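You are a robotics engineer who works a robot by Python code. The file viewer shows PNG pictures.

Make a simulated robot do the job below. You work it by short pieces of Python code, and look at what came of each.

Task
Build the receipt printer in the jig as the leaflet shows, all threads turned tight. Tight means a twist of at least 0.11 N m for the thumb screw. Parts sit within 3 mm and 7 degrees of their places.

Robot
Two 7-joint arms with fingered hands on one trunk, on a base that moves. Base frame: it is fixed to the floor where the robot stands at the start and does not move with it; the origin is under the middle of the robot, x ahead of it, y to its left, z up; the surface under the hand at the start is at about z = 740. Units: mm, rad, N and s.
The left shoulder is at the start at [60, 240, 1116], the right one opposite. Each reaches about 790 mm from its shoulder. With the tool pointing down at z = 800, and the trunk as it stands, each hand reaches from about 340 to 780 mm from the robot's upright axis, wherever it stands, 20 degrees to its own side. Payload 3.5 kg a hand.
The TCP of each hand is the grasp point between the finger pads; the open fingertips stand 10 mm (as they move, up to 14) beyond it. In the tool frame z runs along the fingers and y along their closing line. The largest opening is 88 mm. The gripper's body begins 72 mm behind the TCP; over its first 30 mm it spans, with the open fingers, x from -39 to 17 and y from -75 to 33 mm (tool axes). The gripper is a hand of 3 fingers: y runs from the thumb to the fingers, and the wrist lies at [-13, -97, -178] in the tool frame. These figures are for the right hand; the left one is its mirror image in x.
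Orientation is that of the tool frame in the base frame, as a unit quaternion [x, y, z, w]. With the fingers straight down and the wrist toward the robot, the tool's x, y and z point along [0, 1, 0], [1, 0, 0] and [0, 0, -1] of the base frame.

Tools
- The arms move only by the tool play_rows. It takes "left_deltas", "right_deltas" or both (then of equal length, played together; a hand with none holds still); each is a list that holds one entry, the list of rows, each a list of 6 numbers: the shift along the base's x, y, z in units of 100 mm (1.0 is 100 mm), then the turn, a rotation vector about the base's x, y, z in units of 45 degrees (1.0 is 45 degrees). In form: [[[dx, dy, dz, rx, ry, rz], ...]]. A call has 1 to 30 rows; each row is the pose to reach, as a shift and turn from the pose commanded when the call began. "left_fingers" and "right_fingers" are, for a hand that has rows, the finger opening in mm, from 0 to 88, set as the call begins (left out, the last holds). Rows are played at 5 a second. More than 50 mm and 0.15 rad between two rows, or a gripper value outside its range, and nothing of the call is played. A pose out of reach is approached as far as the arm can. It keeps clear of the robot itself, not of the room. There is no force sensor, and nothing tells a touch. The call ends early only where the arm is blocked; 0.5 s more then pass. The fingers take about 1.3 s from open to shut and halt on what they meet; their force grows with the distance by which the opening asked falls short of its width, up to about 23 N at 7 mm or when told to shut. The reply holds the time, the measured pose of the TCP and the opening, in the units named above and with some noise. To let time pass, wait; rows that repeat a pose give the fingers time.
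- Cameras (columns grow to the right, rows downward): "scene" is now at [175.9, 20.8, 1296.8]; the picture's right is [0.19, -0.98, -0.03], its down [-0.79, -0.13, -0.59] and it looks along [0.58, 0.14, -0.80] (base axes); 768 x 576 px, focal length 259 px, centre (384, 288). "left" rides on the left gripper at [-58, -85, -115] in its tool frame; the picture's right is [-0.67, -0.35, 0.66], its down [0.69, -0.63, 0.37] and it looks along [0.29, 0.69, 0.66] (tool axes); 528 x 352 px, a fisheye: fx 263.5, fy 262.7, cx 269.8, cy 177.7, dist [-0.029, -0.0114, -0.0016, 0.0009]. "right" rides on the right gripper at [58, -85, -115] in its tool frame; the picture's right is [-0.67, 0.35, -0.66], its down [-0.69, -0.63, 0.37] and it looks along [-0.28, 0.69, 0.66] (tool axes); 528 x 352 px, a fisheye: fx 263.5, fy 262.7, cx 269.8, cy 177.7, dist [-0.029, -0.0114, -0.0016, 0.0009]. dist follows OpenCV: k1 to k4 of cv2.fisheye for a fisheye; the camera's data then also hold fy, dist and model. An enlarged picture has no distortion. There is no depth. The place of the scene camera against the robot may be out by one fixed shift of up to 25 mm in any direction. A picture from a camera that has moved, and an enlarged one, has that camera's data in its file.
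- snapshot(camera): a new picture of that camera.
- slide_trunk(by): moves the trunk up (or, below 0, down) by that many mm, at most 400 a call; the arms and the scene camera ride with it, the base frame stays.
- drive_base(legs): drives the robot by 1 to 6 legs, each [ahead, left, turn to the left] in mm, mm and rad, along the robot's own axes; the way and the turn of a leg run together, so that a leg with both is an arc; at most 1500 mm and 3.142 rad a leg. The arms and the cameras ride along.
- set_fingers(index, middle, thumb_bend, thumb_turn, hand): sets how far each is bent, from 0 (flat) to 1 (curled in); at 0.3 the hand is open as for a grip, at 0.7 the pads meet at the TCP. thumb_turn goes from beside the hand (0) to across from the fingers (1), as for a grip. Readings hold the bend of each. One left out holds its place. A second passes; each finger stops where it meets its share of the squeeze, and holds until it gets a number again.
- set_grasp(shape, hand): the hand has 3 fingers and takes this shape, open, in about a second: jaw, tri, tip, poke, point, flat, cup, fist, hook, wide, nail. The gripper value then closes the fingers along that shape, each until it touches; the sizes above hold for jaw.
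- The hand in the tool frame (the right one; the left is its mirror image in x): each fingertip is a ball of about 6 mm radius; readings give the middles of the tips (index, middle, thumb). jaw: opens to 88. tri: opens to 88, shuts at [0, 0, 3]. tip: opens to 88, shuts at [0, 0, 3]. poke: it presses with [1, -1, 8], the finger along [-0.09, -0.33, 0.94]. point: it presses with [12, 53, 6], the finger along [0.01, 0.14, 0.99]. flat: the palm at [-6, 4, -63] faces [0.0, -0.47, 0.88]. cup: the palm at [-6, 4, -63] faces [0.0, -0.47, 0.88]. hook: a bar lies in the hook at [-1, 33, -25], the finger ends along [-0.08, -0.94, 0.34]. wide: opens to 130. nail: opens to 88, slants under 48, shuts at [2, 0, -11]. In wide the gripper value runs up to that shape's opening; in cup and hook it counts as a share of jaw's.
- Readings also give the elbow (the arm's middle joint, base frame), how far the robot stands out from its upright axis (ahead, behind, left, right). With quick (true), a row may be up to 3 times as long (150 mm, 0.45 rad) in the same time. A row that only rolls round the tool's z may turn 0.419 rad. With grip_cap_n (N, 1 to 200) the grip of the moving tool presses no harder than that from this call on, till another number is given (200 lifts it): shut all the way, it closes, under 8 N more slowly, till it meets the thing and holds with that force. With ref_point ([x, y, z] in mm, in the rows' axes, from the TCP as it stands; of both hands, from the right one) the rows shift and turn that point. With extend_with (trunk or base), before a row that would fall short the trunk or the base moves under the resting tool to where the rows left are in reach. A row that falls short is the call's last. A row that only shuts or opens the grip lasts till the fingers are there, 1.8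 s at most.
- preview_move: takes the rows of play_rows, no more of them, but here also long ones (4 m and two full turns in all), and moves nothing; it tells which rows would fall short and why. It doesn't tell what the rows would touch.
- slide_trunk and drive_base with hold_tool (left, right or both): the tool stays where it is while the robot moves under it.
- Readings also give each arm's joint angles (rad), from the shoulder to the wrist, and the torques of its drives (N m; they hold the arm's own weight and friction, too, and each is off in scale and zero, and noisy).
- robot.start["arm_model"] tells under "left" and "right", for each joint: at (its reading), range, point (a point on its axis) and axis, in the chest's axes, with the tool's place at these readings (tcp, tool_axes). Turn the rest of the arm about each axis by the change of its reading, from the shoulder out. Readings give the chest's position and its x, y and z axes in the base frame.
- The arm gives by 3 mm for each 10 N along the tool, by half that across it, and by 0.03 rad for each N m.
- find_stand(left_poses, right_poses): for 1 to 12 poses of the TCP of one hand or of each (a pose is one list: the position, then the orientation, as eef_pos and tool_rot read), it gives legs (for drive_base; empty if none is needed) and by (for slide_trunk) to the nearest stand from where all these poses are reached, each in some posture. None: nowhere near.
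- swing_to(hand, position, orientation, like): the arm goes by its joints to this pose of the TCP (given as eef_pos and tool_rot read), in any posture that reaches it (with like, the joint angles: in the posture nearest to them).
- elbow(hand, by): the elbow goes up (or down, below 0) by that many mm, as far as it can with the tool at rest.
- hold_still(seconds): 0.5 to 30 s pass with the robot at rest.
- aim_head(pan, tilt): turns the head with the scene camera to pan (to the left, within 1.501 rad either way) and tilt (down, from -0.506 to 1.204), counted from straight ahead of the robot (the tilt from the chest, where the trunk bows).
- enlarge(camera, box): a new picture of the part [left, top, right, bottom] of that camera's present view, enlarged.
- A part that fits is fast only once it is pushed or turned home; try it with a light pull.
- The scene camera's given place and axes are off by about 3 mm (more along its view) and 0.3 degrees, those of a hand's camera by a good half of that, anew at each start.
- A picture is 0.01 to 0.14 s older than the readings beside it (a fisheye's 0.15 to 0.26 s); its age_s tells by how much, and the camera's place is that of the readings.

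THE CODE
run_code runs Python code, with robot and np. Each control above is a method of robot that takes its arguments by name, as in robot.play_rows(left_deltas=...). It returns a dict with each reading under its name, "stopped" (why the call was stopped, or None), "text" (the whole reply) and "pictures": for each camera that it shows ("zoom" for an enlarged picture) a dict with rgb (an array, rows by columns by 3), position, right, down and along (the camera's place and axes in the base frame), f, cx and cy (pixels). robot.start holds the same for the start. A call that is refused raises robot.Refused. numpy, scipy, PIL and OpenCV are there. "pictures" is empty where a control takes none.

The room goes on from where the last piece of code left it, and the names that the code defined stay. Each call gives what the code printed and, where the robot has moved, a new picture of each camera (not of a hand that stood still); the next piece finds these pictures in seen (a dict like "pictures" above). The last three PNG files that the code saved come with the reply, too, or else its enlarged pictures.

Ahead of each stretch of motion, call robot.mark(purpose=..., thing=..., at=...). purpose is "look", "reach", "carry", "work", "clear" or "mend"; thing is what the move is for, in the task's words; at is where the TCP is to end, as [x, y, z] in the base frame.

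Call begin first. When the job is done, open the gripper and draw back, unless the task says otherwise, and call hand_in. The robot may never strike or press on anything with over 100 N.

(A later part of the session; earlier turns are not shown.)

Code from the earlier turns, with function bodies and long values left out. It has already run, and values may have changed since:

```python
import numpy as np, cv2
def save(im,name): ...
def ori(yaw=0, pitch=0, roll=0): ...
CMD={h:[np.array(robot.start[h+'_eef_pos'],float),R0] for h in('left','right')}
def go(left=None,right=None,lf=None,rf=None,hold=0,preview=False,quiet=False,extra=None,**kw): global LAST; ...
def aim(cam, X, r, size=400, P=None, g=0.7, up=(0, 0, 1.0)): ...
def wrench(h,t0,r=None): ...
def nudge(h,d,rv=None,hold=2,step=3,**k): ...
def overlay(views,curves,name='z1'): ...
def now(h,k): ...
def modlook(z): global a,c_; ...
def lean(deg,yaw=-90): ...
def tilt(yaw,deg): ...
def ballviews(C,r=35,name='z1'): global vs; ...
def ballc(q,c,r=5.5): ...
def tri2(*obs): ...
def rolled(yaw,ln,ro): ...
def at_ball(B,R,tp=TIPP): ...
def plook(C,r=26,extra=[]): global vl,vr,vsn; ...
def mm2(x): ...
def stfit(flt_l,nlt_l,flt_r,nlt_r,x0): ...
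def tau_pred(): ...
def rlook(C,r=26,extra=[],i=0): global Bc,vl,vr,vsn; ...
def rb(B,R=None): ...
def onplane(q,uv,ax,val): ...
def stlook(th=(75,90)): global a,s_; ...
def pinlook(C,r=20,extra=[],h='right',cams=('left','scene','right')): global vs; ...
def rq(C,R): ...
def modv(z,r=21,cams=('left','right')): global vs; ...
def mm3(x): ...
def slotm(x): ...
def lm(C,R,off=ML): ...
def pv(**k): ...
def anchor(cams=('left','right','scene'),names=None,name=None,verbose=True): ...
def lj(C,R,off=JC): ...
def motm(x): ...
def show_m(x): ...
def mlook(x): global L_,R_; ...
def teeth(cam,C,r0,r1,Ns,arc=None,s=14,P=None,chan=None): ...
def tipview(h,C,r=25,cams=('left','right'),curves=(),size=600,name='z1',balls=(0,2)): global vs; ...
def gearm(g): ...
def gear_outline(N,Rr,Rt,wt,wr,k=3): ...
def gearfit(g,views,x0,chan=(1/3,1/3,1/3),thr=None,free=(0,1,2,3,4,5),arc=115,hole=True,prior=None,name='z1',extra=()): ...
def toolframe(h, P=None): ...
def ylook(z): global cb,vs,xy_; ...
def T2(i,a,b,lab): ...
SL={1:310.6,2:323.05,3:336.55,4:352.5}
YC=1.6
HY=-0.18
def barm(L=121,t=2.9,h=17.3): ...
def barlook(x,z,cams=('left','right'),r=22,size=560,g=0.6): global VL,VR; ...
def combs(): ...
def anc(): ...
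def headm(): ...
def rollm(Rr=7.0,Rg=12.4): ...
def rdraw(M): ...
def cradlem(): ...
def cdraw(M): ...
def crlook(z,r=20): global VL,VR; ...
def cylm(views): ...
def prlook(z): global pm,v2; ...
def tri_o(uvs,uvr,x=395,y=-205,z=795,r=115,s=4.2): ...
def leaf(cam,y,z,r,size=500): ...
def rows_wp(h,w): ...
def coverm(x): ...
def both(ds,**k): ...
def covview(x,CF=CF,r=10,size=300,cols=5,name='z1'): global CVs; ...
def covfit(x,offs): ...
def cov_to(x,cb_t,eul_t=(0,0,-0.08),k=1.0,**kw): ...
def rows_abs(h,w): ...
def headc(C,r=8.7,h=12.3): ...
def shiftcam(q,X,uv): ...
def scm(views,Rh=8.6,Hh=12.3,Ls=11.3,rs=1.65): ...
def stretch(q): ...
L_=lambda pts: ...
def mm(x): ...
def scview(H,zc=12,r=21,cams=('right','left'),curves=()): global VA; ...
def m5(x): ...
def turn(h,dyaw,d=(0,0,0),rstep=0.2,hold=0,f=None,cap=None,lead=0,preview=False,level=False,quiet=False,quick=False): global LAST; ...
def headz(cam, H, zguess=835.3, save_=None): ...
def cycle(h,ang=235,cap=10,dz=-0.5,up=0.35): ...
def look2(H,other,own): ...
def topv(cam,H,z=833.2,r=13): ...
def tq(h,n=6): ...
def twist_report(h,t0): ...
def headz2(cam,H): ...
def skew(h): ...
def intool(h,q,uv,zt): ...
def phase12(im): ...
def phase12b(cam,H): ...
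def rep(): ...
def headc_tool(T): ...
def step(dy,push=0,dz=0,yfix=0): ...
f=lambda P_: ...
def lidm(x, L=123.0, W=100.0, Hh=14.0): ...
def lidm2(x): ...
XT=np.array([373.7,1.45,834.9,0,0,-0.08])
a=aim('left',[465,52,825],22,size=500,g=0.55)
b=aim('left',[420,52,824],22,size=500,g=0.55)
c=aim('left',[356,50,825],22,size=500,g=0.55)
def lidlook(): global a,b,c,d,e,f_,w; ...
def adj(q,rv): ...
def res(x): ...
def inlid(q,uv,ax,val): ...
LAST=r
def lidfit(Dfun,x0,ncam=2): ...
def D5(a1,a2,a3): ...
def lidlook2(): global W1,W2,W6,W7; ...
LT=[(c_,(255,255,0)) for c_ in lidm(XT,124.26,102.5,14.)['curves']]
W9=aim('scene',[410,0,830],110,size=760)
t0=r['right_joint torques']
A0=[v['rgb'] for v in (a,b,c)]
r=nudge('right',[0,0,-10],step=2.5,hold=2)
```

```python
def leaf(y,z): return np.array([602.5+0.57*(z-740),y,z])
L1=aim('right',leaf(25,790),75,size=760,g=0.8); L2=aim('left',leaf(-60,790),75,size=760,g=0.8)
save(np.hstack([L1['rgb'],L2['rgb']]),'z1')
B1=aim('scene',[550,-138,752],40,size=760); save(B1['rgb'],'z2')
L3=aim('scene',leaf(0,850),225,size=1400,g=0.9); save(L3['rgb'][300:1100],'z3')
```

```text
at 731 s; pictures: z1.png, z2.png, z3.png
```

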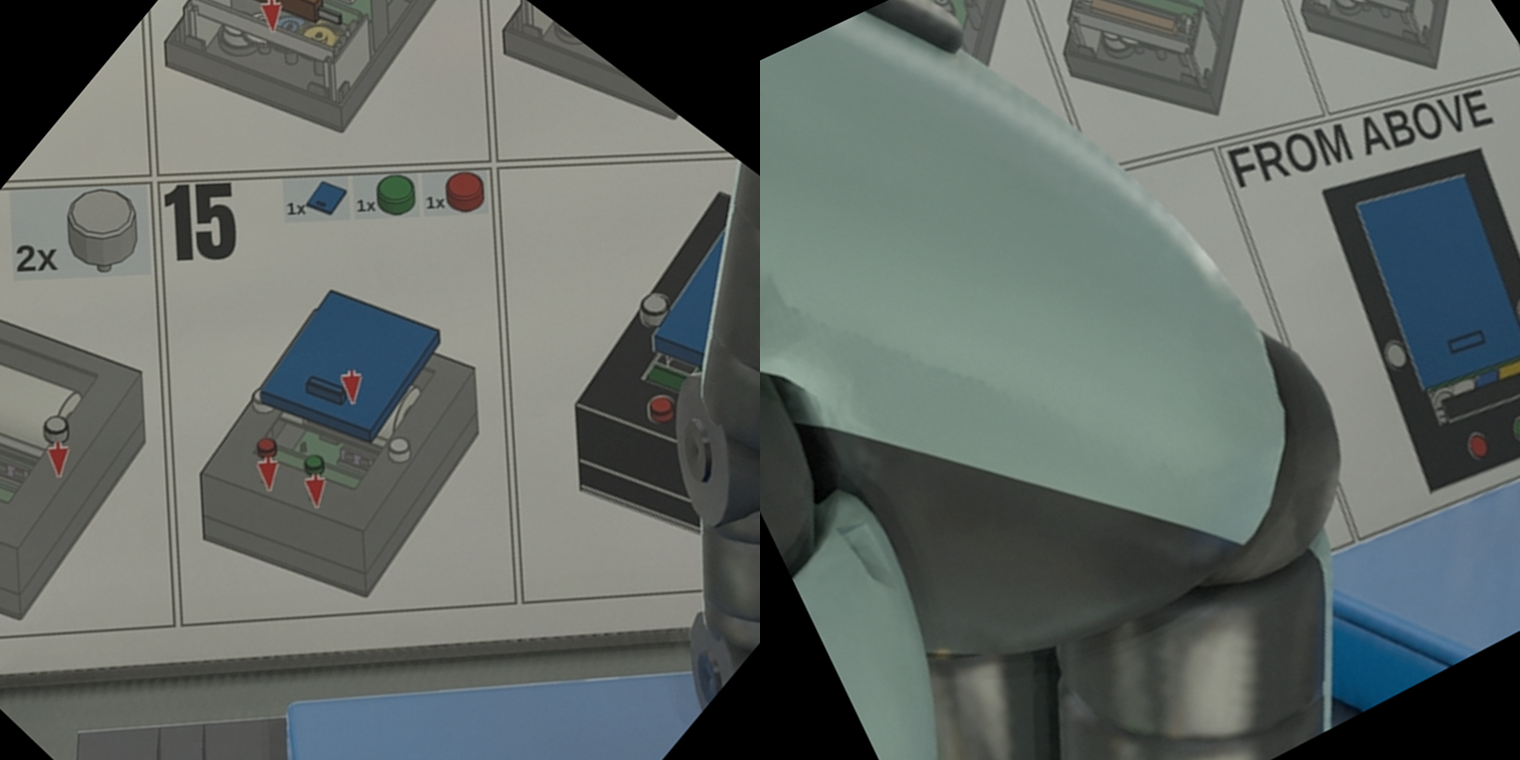

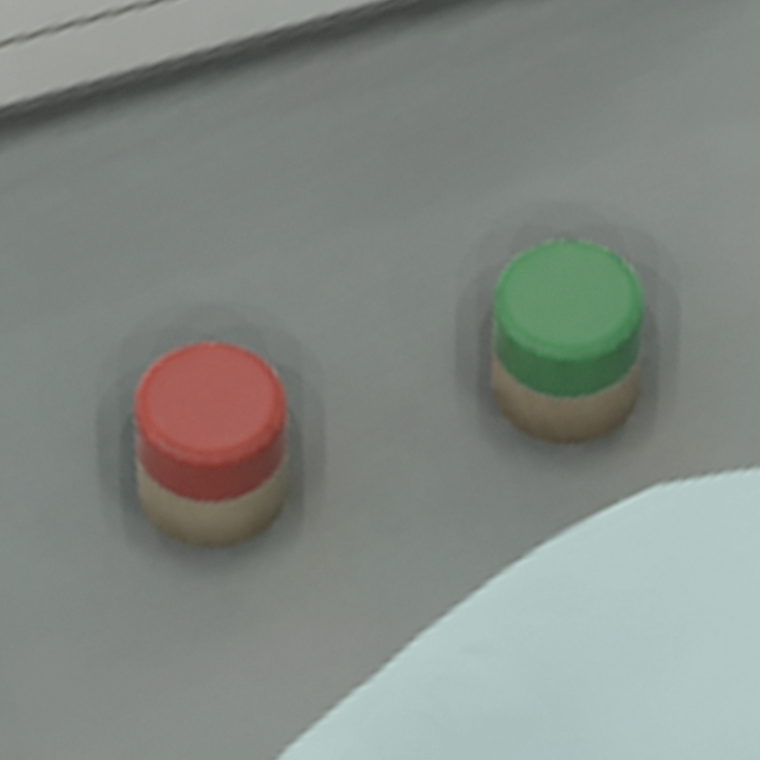

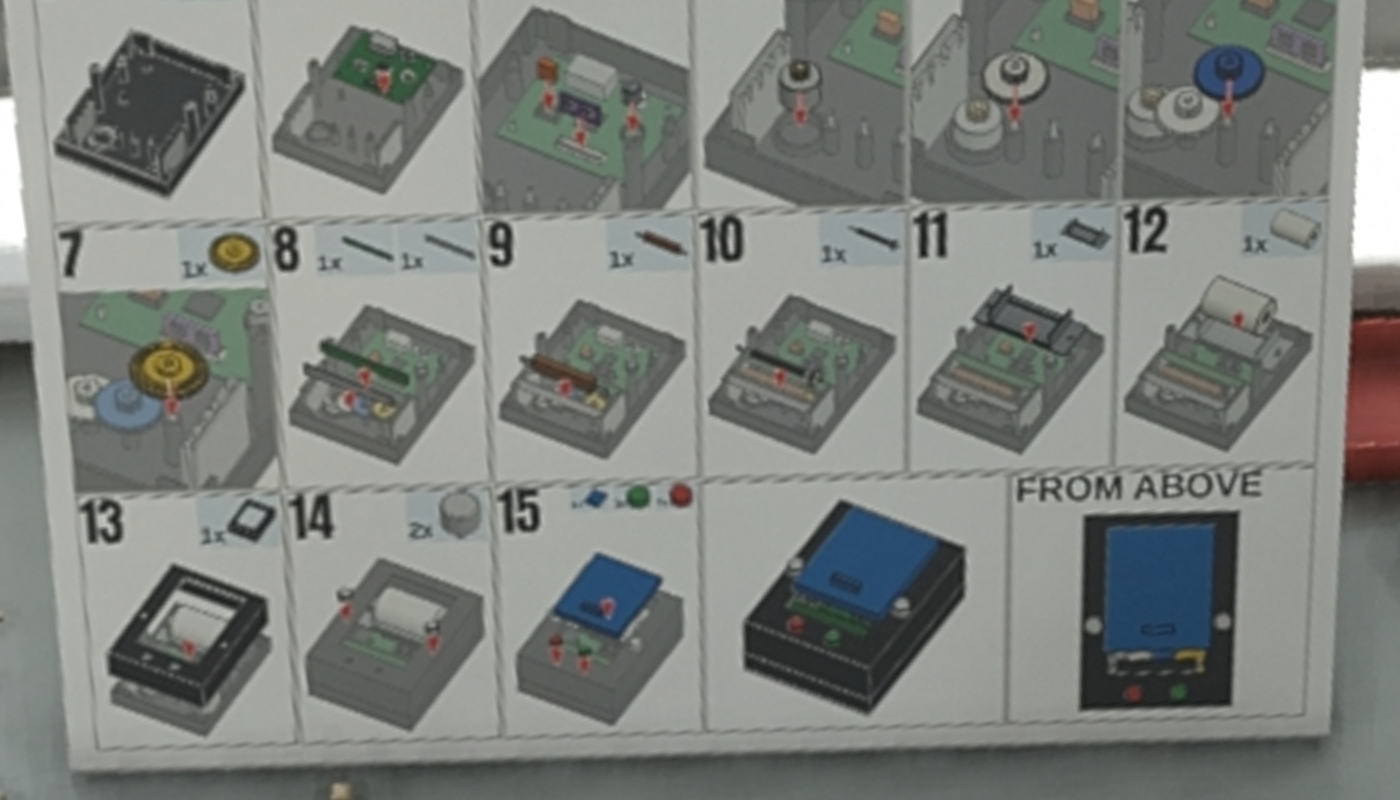

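```python
import linecache,re
fn=go.__code__.co_filename; print(fn, lidlook.__code__.co_filename)
pre=re.sub(r'\d+.*','',fn)
ks=[k for k in linecache.cache if k.startswith(pre)]
print(len(ks),ks[:3],ks[-3:])
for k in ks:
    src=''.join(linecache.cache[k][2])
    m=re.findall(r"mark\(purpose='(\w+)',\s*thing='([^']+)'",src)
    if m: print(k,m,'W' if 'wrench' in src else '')
```

```text
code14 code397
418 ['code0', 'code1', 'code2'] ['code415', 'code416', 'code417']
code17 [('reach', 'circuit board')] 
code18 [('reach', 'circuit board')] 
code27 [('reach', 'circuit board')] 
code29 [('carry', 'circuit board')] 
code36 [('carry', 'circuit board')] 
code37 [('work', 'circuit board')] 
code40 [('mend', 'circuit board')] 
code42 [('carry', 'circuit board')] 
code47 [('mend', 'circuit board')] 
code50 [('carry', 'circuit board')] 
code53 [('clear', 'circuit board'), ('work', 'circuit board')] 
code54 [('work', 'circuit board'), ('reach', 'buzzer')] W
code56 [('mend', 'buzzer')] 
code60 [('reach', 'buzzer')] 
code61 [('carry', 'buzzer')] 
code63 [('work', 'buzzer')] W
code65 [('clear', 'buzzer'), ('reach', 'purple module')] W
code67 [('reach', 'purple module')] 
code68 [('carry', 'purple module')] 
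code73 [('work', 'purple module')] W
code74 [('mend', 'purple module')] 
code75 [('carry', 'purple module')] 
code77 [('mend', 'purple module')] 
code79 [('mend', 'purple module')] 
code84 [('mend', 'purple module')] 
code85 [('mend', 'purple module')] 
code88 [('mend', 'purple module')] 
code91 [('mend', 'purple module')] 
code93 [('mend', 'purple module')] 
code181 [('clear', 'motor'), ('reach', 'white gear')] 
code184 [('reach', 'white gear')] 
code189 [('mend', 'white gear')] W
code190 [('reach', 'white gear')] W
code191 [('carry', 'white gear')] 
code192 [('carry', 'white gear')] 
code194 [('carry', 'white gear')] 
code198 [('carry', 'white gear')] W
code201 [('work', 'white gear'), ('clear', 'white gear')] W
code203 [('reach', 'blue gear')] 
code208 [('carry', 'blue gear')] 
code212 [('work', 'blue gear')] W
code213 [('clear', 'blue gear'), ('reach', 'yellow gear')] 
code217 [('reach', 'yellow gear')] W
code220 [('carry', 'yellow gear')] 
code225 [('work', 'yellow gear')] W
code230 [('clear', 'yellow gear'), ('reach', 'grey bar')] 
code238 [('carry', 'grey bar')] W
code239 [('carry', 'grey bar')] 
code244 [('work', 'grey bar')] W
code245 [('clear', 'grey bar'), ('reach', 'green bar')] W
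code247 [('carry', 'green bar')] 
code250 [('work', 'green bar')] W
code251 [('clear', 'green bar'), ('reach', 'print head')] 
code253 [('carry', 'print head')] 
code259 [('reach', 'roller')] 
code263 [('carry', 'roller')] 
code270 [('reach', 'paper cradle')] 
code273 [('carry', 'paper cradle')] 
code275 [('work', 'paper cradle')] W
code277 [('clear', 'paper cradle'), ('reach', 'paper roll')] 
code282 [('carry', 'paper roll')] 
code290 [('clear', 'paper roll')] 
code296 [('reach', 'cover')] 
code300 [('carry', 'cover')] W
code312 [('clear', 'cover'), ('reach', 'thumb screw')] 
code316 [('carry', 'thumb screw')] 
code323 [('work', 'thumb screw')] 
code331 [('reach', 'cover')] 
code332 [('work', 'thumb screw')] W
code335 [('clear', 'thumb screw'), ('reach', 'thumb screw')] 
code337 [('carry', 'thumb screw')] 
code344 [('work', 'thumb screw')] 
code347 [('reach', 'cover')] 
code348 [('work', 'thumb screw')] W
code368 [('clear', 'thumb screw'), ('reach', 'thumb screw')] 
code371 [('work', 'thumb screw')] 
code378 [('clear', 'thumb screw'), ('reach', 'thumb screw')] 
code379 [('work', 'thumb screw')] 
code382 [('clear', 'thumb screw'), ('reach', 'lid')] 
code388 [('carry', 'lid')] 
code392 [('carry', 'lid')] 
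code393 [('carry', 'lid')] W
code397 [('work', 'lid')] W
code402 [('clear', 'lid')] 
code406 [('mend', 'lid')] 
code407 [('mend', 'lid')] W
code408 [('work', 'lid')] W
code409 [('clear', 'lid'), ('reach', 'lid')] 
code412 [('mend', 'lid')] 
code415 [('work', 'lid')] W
at 731 s; pictures: none, as the robot has not moved
```

```python
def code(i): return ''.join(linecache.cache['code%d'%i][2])
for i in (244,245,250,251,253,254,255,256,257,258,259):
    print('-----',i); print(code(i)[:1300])
```

```text
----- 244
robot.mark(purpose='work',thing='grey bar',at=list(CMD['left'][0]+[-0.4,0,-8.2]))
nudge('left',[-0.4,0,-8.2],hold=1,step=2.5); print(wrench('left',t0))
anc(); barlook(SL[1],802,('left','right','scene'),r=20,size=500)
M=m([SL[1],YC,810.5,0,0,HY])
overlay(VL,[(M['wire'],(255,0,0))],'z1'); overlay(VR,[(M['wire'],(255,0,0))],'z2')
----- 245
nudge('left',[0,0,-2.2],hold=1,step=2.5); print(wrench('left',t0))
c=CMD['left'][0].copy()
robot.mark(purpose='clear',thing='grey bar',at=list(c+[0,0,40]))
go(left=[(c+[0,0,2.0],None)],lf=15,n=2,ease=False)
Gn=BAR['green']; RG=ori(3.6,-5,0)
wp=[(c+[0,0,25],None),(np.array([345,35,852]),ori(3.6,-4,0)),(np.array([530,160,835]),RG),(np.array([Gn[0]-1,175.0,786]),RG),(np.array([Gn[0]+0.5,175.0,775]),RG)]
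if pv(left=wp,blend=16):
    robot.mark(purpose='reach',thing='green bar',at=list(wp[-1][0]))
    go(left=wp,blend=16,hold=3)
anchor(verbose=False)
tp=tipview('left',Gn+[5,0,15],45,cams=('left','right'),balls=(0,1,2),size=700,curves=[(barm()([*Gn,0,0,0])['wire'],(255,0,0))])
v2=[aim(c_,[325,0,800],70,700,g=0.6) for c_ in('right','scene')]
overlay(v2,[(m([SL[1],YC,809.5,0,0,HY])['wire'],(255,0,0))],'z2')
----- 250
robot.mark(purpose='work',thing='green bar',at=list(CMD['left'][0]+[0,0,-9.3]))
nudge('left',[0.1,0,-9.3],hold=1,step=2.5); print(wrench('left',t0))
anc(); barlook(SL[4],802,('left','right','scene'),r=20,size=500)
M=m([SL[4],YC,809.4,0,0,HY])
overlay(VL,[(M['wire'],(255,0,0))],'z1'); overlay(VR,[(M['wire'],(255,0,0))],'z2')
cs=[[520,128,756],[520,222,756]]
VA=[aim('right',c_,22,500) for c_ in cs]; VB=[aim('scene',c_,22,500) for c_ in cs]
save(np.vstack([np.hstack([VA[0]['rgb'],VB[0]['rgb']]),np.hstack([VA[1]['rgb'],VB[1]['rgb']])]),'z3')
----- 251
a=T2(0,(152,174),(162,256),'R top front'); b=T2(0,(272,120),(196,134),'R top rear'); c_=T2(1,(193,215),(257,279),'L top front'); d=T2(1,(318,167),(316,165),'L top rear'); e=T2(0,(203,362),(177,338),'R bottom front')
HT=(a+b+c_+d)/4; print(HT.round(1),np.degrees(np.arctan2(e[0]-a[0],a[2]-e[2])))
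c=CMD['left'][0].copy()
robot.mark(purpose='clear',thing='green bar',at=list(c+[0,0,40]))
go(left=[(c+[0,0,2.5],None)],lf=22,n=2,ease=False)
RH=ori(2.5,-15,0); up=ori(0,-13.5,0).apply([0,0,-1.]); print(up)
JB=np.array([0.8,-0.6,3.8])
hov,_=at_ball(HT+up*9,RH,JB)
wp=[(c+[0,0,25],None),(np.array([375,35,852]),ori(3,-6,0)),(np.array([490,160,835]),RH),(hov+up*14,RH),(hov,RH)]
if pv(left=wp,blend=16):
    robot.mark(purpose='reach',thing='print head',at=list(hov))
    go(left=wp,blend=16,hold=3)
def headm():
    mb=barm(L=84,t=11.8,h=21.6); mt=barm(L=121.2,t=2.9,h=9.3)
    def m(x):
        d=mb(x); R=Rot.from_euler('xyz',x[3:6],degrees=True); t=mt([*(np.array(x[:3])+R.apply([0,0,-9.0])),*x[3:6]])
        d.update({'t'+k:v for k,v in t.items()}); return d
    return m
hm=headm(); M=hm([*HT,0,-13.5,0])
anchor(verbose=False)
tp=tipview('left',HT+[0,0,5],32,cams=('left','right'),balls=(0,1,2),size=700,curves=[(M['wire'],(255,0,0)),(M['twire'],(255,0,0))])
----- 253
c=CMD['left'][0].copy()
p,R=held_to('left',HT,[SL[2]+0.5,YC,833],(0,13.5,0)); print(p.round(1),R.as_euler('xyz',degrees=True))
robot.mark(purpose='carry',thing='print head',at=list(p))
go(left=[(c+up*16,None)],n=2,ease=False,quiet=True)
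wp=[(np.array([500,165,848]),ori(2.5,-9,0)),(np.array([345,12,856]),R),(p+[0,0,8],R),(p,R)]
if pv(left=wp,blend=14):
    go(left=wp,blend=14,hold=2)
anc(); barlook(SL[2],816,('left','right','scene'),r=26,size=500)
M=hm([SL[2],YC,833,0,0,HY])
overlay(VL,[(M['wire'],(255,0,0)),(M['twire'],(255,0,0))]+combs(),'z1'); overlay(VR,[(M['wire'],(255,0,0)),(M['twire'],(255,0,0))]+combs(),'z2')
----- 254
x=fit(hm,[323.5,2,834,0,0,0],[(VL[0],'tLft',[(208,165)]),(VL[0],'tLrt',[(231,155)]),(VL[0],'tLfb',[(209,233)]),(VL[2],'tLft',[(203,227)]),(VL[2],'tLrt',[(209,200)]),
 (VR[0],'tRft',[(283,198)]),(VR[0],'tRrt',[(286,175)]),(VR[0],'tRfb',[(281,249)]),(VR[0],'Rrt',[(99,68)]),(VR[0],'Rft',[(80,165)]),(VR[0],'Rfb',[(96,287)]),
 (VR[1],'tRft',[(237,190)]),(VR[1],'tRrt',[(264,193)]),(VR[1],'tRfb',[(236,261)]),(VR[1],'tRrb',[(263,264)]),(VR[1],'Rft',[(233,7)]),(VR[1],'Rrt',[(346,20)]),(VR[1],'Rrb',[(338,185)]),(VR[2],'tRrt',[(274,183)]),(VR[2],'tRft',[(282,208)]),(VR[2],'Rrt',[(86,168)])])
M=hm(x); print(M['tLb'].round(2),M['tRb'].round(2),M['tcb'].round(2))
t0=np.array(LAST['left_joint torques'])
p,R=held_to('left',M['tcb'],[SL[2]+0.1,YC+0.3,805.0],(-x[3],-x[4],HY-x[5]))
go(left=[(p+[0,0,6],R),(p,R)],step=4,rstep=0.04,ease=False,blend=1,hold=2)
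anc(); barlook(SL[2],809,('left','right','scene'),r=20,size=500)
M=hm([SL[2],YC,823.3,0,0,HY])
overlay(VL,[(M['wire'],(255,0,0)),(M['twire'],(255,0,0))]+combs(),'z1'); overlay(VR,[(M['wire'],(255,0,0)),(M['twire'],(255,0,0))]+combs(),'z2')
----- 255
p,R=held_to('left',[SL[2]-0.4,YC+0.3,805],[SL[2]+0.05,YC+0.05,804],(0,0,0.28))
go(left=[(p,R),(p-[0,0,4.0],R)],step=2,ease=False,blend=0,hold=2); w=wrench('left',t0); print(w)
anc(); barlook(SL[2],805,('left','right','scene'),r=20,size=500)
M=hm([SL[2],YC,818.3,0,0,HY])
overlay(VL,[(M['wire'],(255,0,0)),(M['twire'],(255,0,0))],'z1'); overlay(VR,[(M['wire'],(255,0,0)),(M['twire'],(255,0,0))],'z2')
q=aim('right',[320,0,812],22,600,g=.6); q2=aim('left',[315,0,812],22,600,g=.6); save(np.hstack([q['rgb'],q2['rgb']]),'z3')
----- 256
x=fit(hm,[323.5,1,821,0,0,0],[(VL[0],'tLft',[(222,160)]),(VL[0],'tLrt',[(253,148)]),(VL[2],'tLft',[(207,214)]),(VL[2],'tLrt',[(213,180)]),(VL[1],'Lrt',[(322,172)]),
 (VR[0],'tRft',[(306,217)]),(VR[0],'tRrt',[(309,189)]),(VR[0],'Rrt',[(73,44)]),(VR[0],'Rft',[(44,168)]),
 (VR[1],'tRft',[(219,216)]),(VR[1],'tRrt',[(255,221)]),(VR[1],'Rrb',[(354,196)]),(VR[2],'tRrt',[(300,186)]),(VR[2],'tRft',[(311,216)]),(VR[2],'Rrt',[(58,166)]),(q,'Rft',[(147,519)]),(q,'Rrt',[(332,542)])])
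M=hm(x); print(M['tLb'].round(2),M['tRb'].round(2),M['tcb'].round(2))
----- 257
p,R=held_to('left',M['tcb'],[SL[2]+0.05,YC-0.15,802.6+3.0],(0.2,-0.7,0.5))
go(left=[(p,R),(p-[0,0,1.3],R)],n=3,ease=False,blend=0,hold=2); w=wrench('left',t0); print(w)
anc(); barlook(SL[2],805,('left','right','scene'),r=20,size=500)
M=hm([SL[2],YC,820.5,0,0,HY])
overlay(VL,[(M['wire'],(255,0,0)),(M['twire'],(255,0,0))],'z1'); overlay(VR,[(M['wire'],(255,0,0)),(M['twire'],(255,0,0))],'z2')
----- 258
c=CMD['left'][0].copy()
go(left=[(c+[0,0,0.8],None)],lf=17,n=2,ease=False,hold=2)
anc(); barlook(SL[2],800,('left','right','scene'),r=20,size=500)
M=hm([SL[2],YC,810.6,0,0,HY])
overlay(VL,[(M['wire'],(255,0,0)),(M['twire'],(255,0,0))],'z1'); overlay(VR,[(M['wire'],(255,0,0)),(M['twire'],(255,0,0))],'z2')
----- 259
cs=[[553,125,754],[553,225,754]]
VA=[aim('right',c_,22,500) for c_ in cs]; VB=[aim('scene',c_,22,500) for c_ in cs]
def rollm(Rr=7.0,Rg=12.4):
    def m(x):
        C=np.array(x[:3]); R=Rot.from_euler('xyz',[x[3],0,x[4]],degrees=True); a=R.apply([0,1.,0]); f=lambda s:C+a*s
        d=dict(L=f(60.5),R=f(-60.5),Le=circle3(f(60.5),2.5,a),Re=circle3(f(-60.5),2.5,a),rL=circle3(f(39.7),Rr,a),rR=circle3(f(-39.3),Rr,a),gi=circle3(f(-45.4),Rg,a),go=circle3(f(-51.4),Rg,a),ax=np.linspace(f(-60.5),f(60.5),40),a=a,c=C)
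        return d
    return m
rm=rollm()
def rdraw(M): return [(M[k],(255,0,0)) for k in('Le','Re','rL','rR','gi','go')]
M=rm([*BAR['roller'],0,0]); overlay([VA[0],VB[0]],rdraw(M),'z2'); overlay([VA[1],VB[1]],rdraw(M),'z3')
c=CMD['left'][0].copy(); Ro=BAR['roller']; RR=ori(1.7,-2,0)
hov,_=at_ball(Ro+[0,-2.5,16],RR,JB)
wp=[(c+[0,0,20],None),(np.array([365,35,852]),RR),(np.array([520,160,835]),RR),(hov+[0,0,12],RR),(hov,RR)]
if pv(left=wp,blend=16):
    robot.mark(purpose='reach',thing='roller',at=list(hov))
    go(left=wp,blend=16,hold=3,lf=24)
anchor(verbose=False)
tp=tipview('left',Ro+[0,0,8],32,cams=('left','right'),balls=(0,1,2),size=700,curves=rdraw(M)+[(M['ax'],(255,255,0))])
at 731 s; pictures: none, as the robot has not moved
```

```python
print(SL,YC,HY)
print([(v['cam'],v['position'].round(0).tolist(),onplane(v,(250,250),2,800).round(0).tolist()) for v in VL+VR])
save(np.vstack([np.hstack([v['rgb'] for v in VL]),np.hstack([v['rgb'] for v in VR])]),'z1')
```

```text
{1: 310.6, 2: 323.05, 3: 336.55, 4: 352.5} 1.6 -0.18
[('left', [577.0, 214.0, 919.0], [461.0, 87.0, 800.0]), ('right', [363.0, -234.0, 968.0], [427.0, 23.0, 800.0]), ('scene', [113.0, 19.0, 1391.0], [424.0, 59.0, 800.0]), ('left', [577.0, 214.0, 919.0], [460.0, -11.0, 800.0]), ('right', [363.0, -234.0, 968.0], [427.0, -80.0, 800.0]), ('scene', [113.0, 19.0, 1391.0], [424.0, -54.0, 800.0])]
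at 731 s; pictures: z1.png
```

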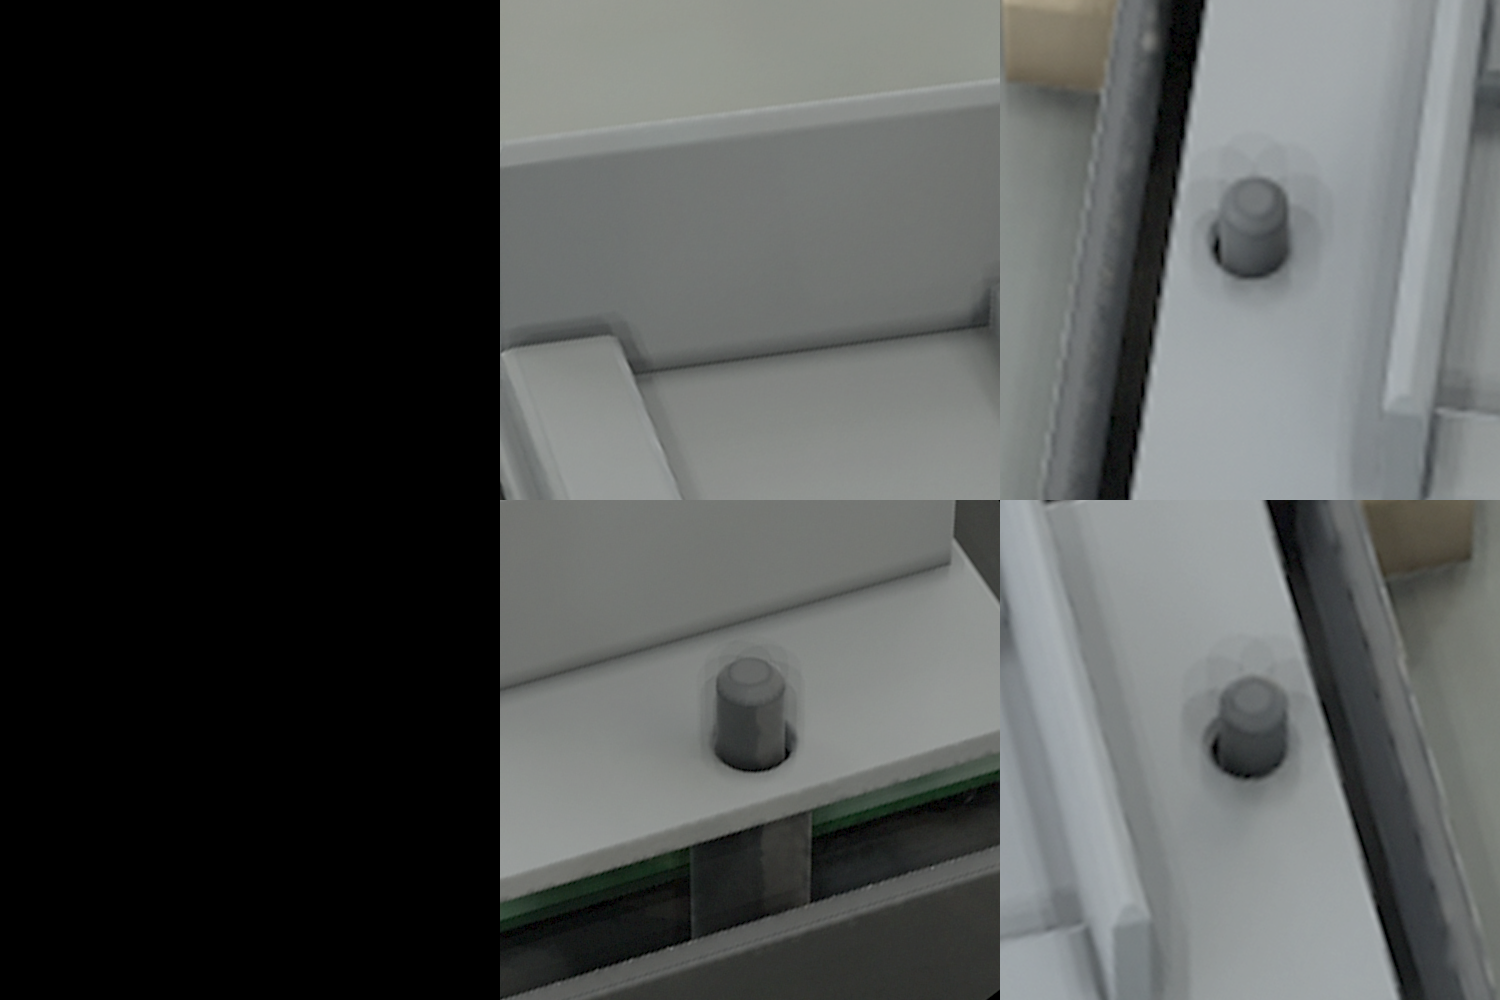

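```python
pg=np.array([373.5,1.45,843.5])-ori(0).apply([-2.4,-0.5,3.2]); print(pg)
robot.mark(purpose='reach',thing='lid',at=[float(v) for v in pg])
r=go(right=[((430,2.5,862),ori(0)),((373.8,pg[1]-1,864),ori(0)),(pg+[0,-1,-0.2],ori(0))],step=14,blend=4,hold=2)
lidlook()
t3=aim('left',[373,1,843],30,size=700,g=0.6); t4=aim('right',[373,1,843],30,size=700,g=0.6)
save(np.hstack([t3['rgb'],t4['rgb']]),'z3')
```

```text
[373.57514592   3.8044687  846.77121235]
right t 733.0 pos [372.2   4.1 847.8] err [-1.4  1.3  1.2] rot err [-0.03  0.2   0.06] open 16.2 tips [[4.9, 13.8, 3.3], [-9.0, 14.1, 3.8], [-0.2, -15.1, 3.1]]
at 733 s; pictures: scene, right, z2.png, z1.png, z3.png
```

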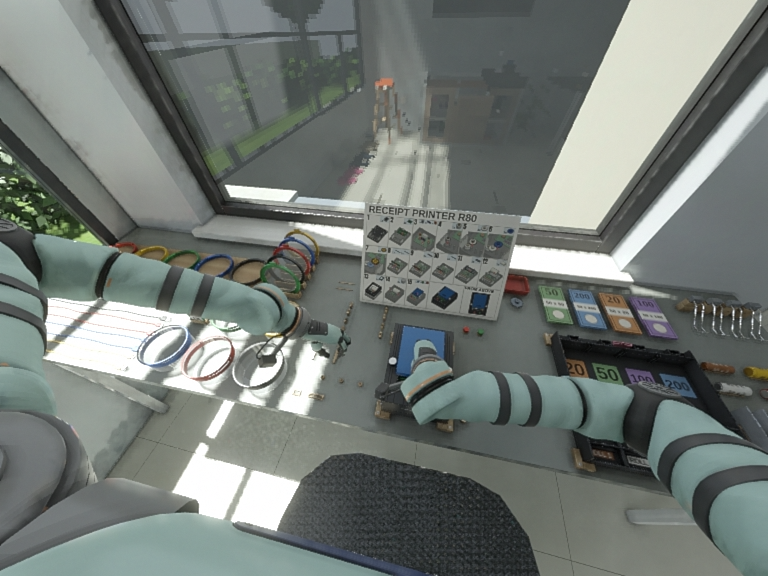

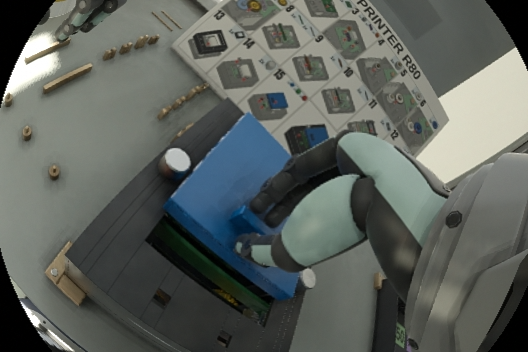

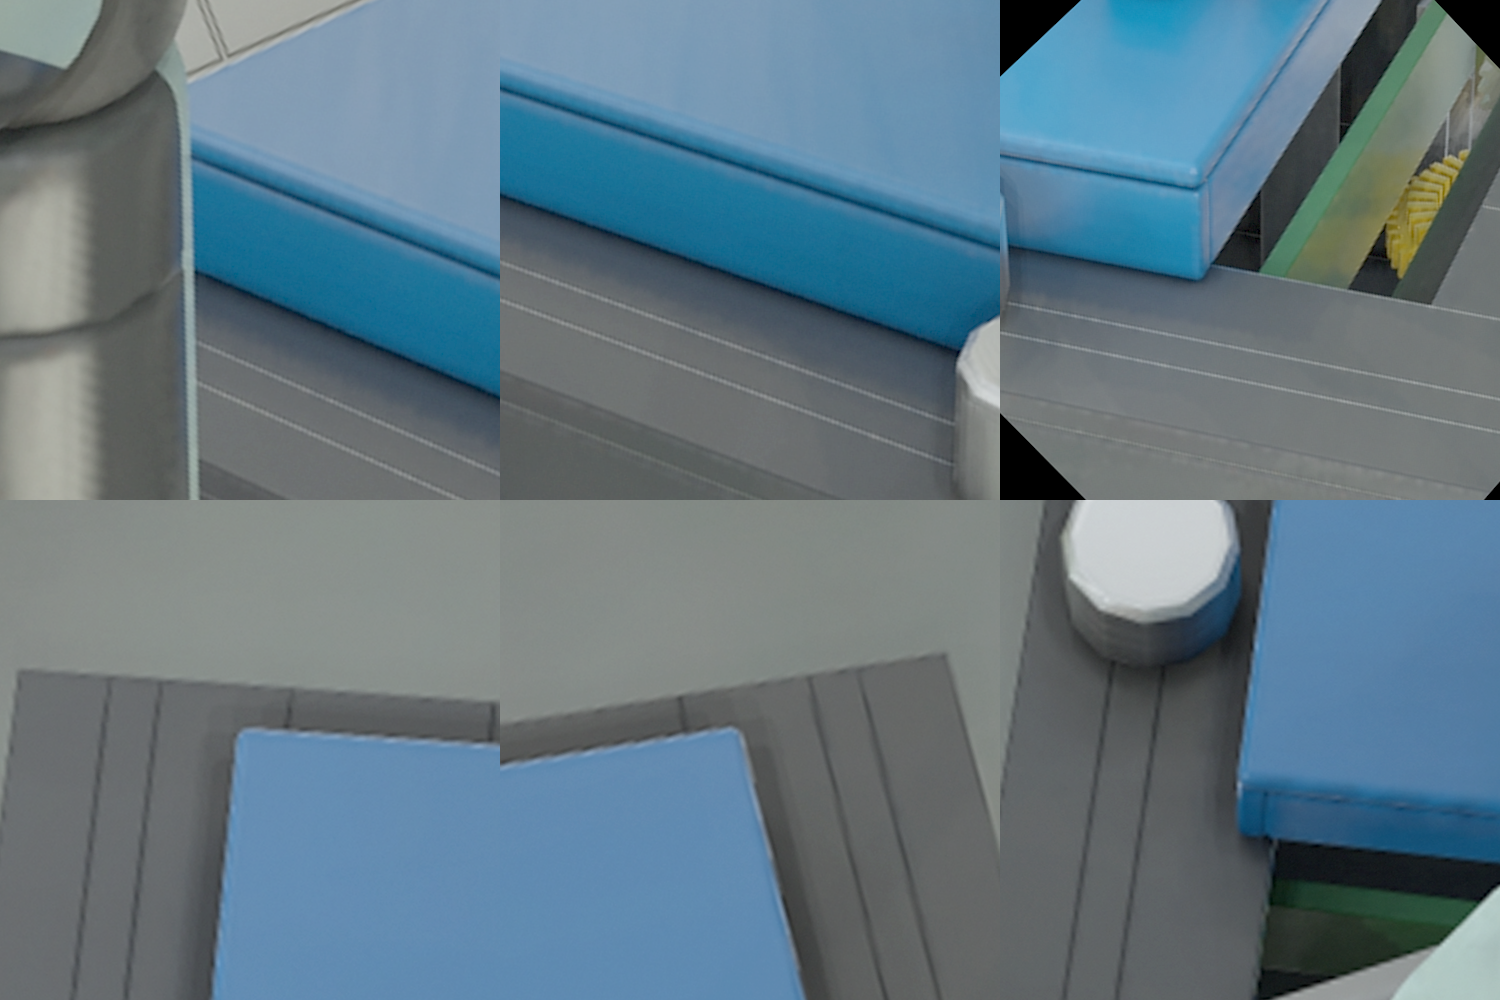

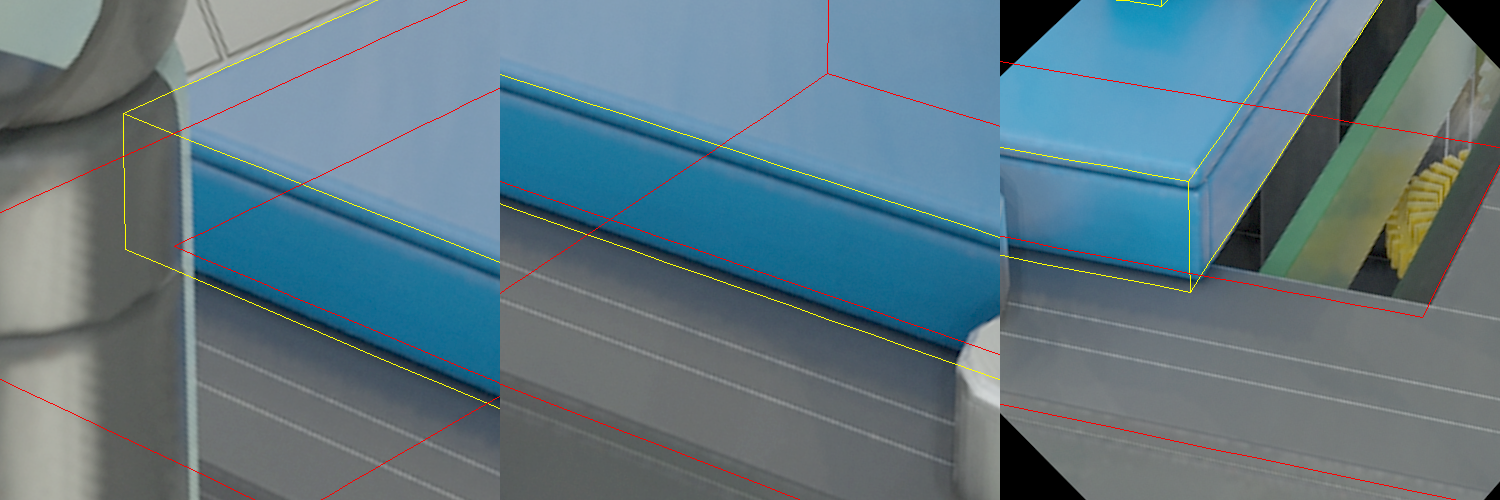

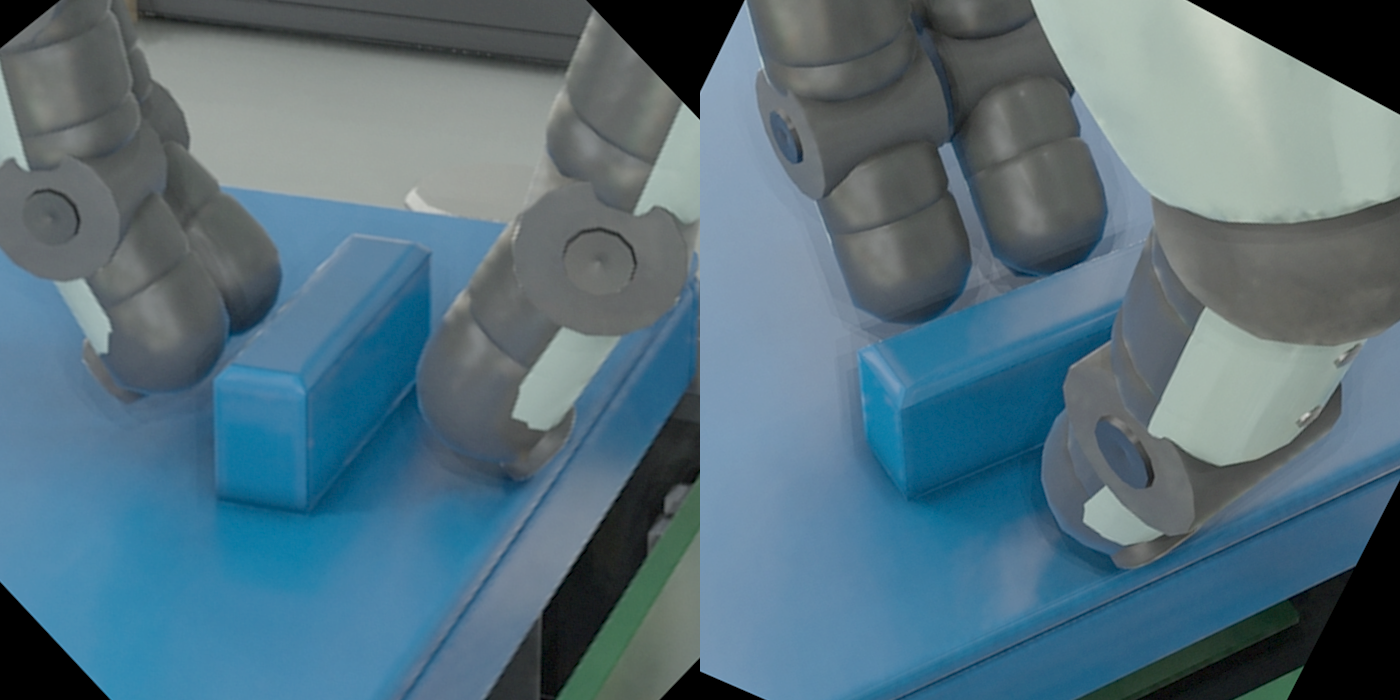

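```python
robot.mark(purpose='work',thing='lid',at=[373.5,3.8,850])
r=go(right=[(CMD['right'][0]+[0.6,0,-0.4],None)],n=1,ease=False,hold=2,rf=0,extra=dict(grip_cap_n=5))
t0=r['right_joint torques']
r=nudge('right',[0,0,3.2],step=1.6,hold=2); print(wrench('right',t0))
lidlook()
```

```text
right t 734.3 pos [373.3   3.1 847.4] err [-0.9  0.3  1.2] rot err [-0.03  0.2   0.06] open 3.6 tips [[4.8, 9.2, 4.6], [-10.5, 9.2, 3.3], [-0.2, -8.0, 2.9]]
right t 735.2 pos [373.4   3.5 848.3] err [-0.8  0.7 -1.1] rot err [-0.03  0.2   0.06] open 2.3 tips [[4.5, 8.0, 3.5], [-10.2, 9.2, 3.5], [-0.2, -8.0, 2.9]]
   torques [9.74, 0.46, 5.81, 3.01, -0.64, -0.22, -0.21]
(array([-1.37, -1.34, -4.7 ,  0.32, -0.18,  0.28]), array([-1. ,  0.1, -4.2]))
at 735 s; pictures: scene, right, z2.png, z1.png, z3.png
```

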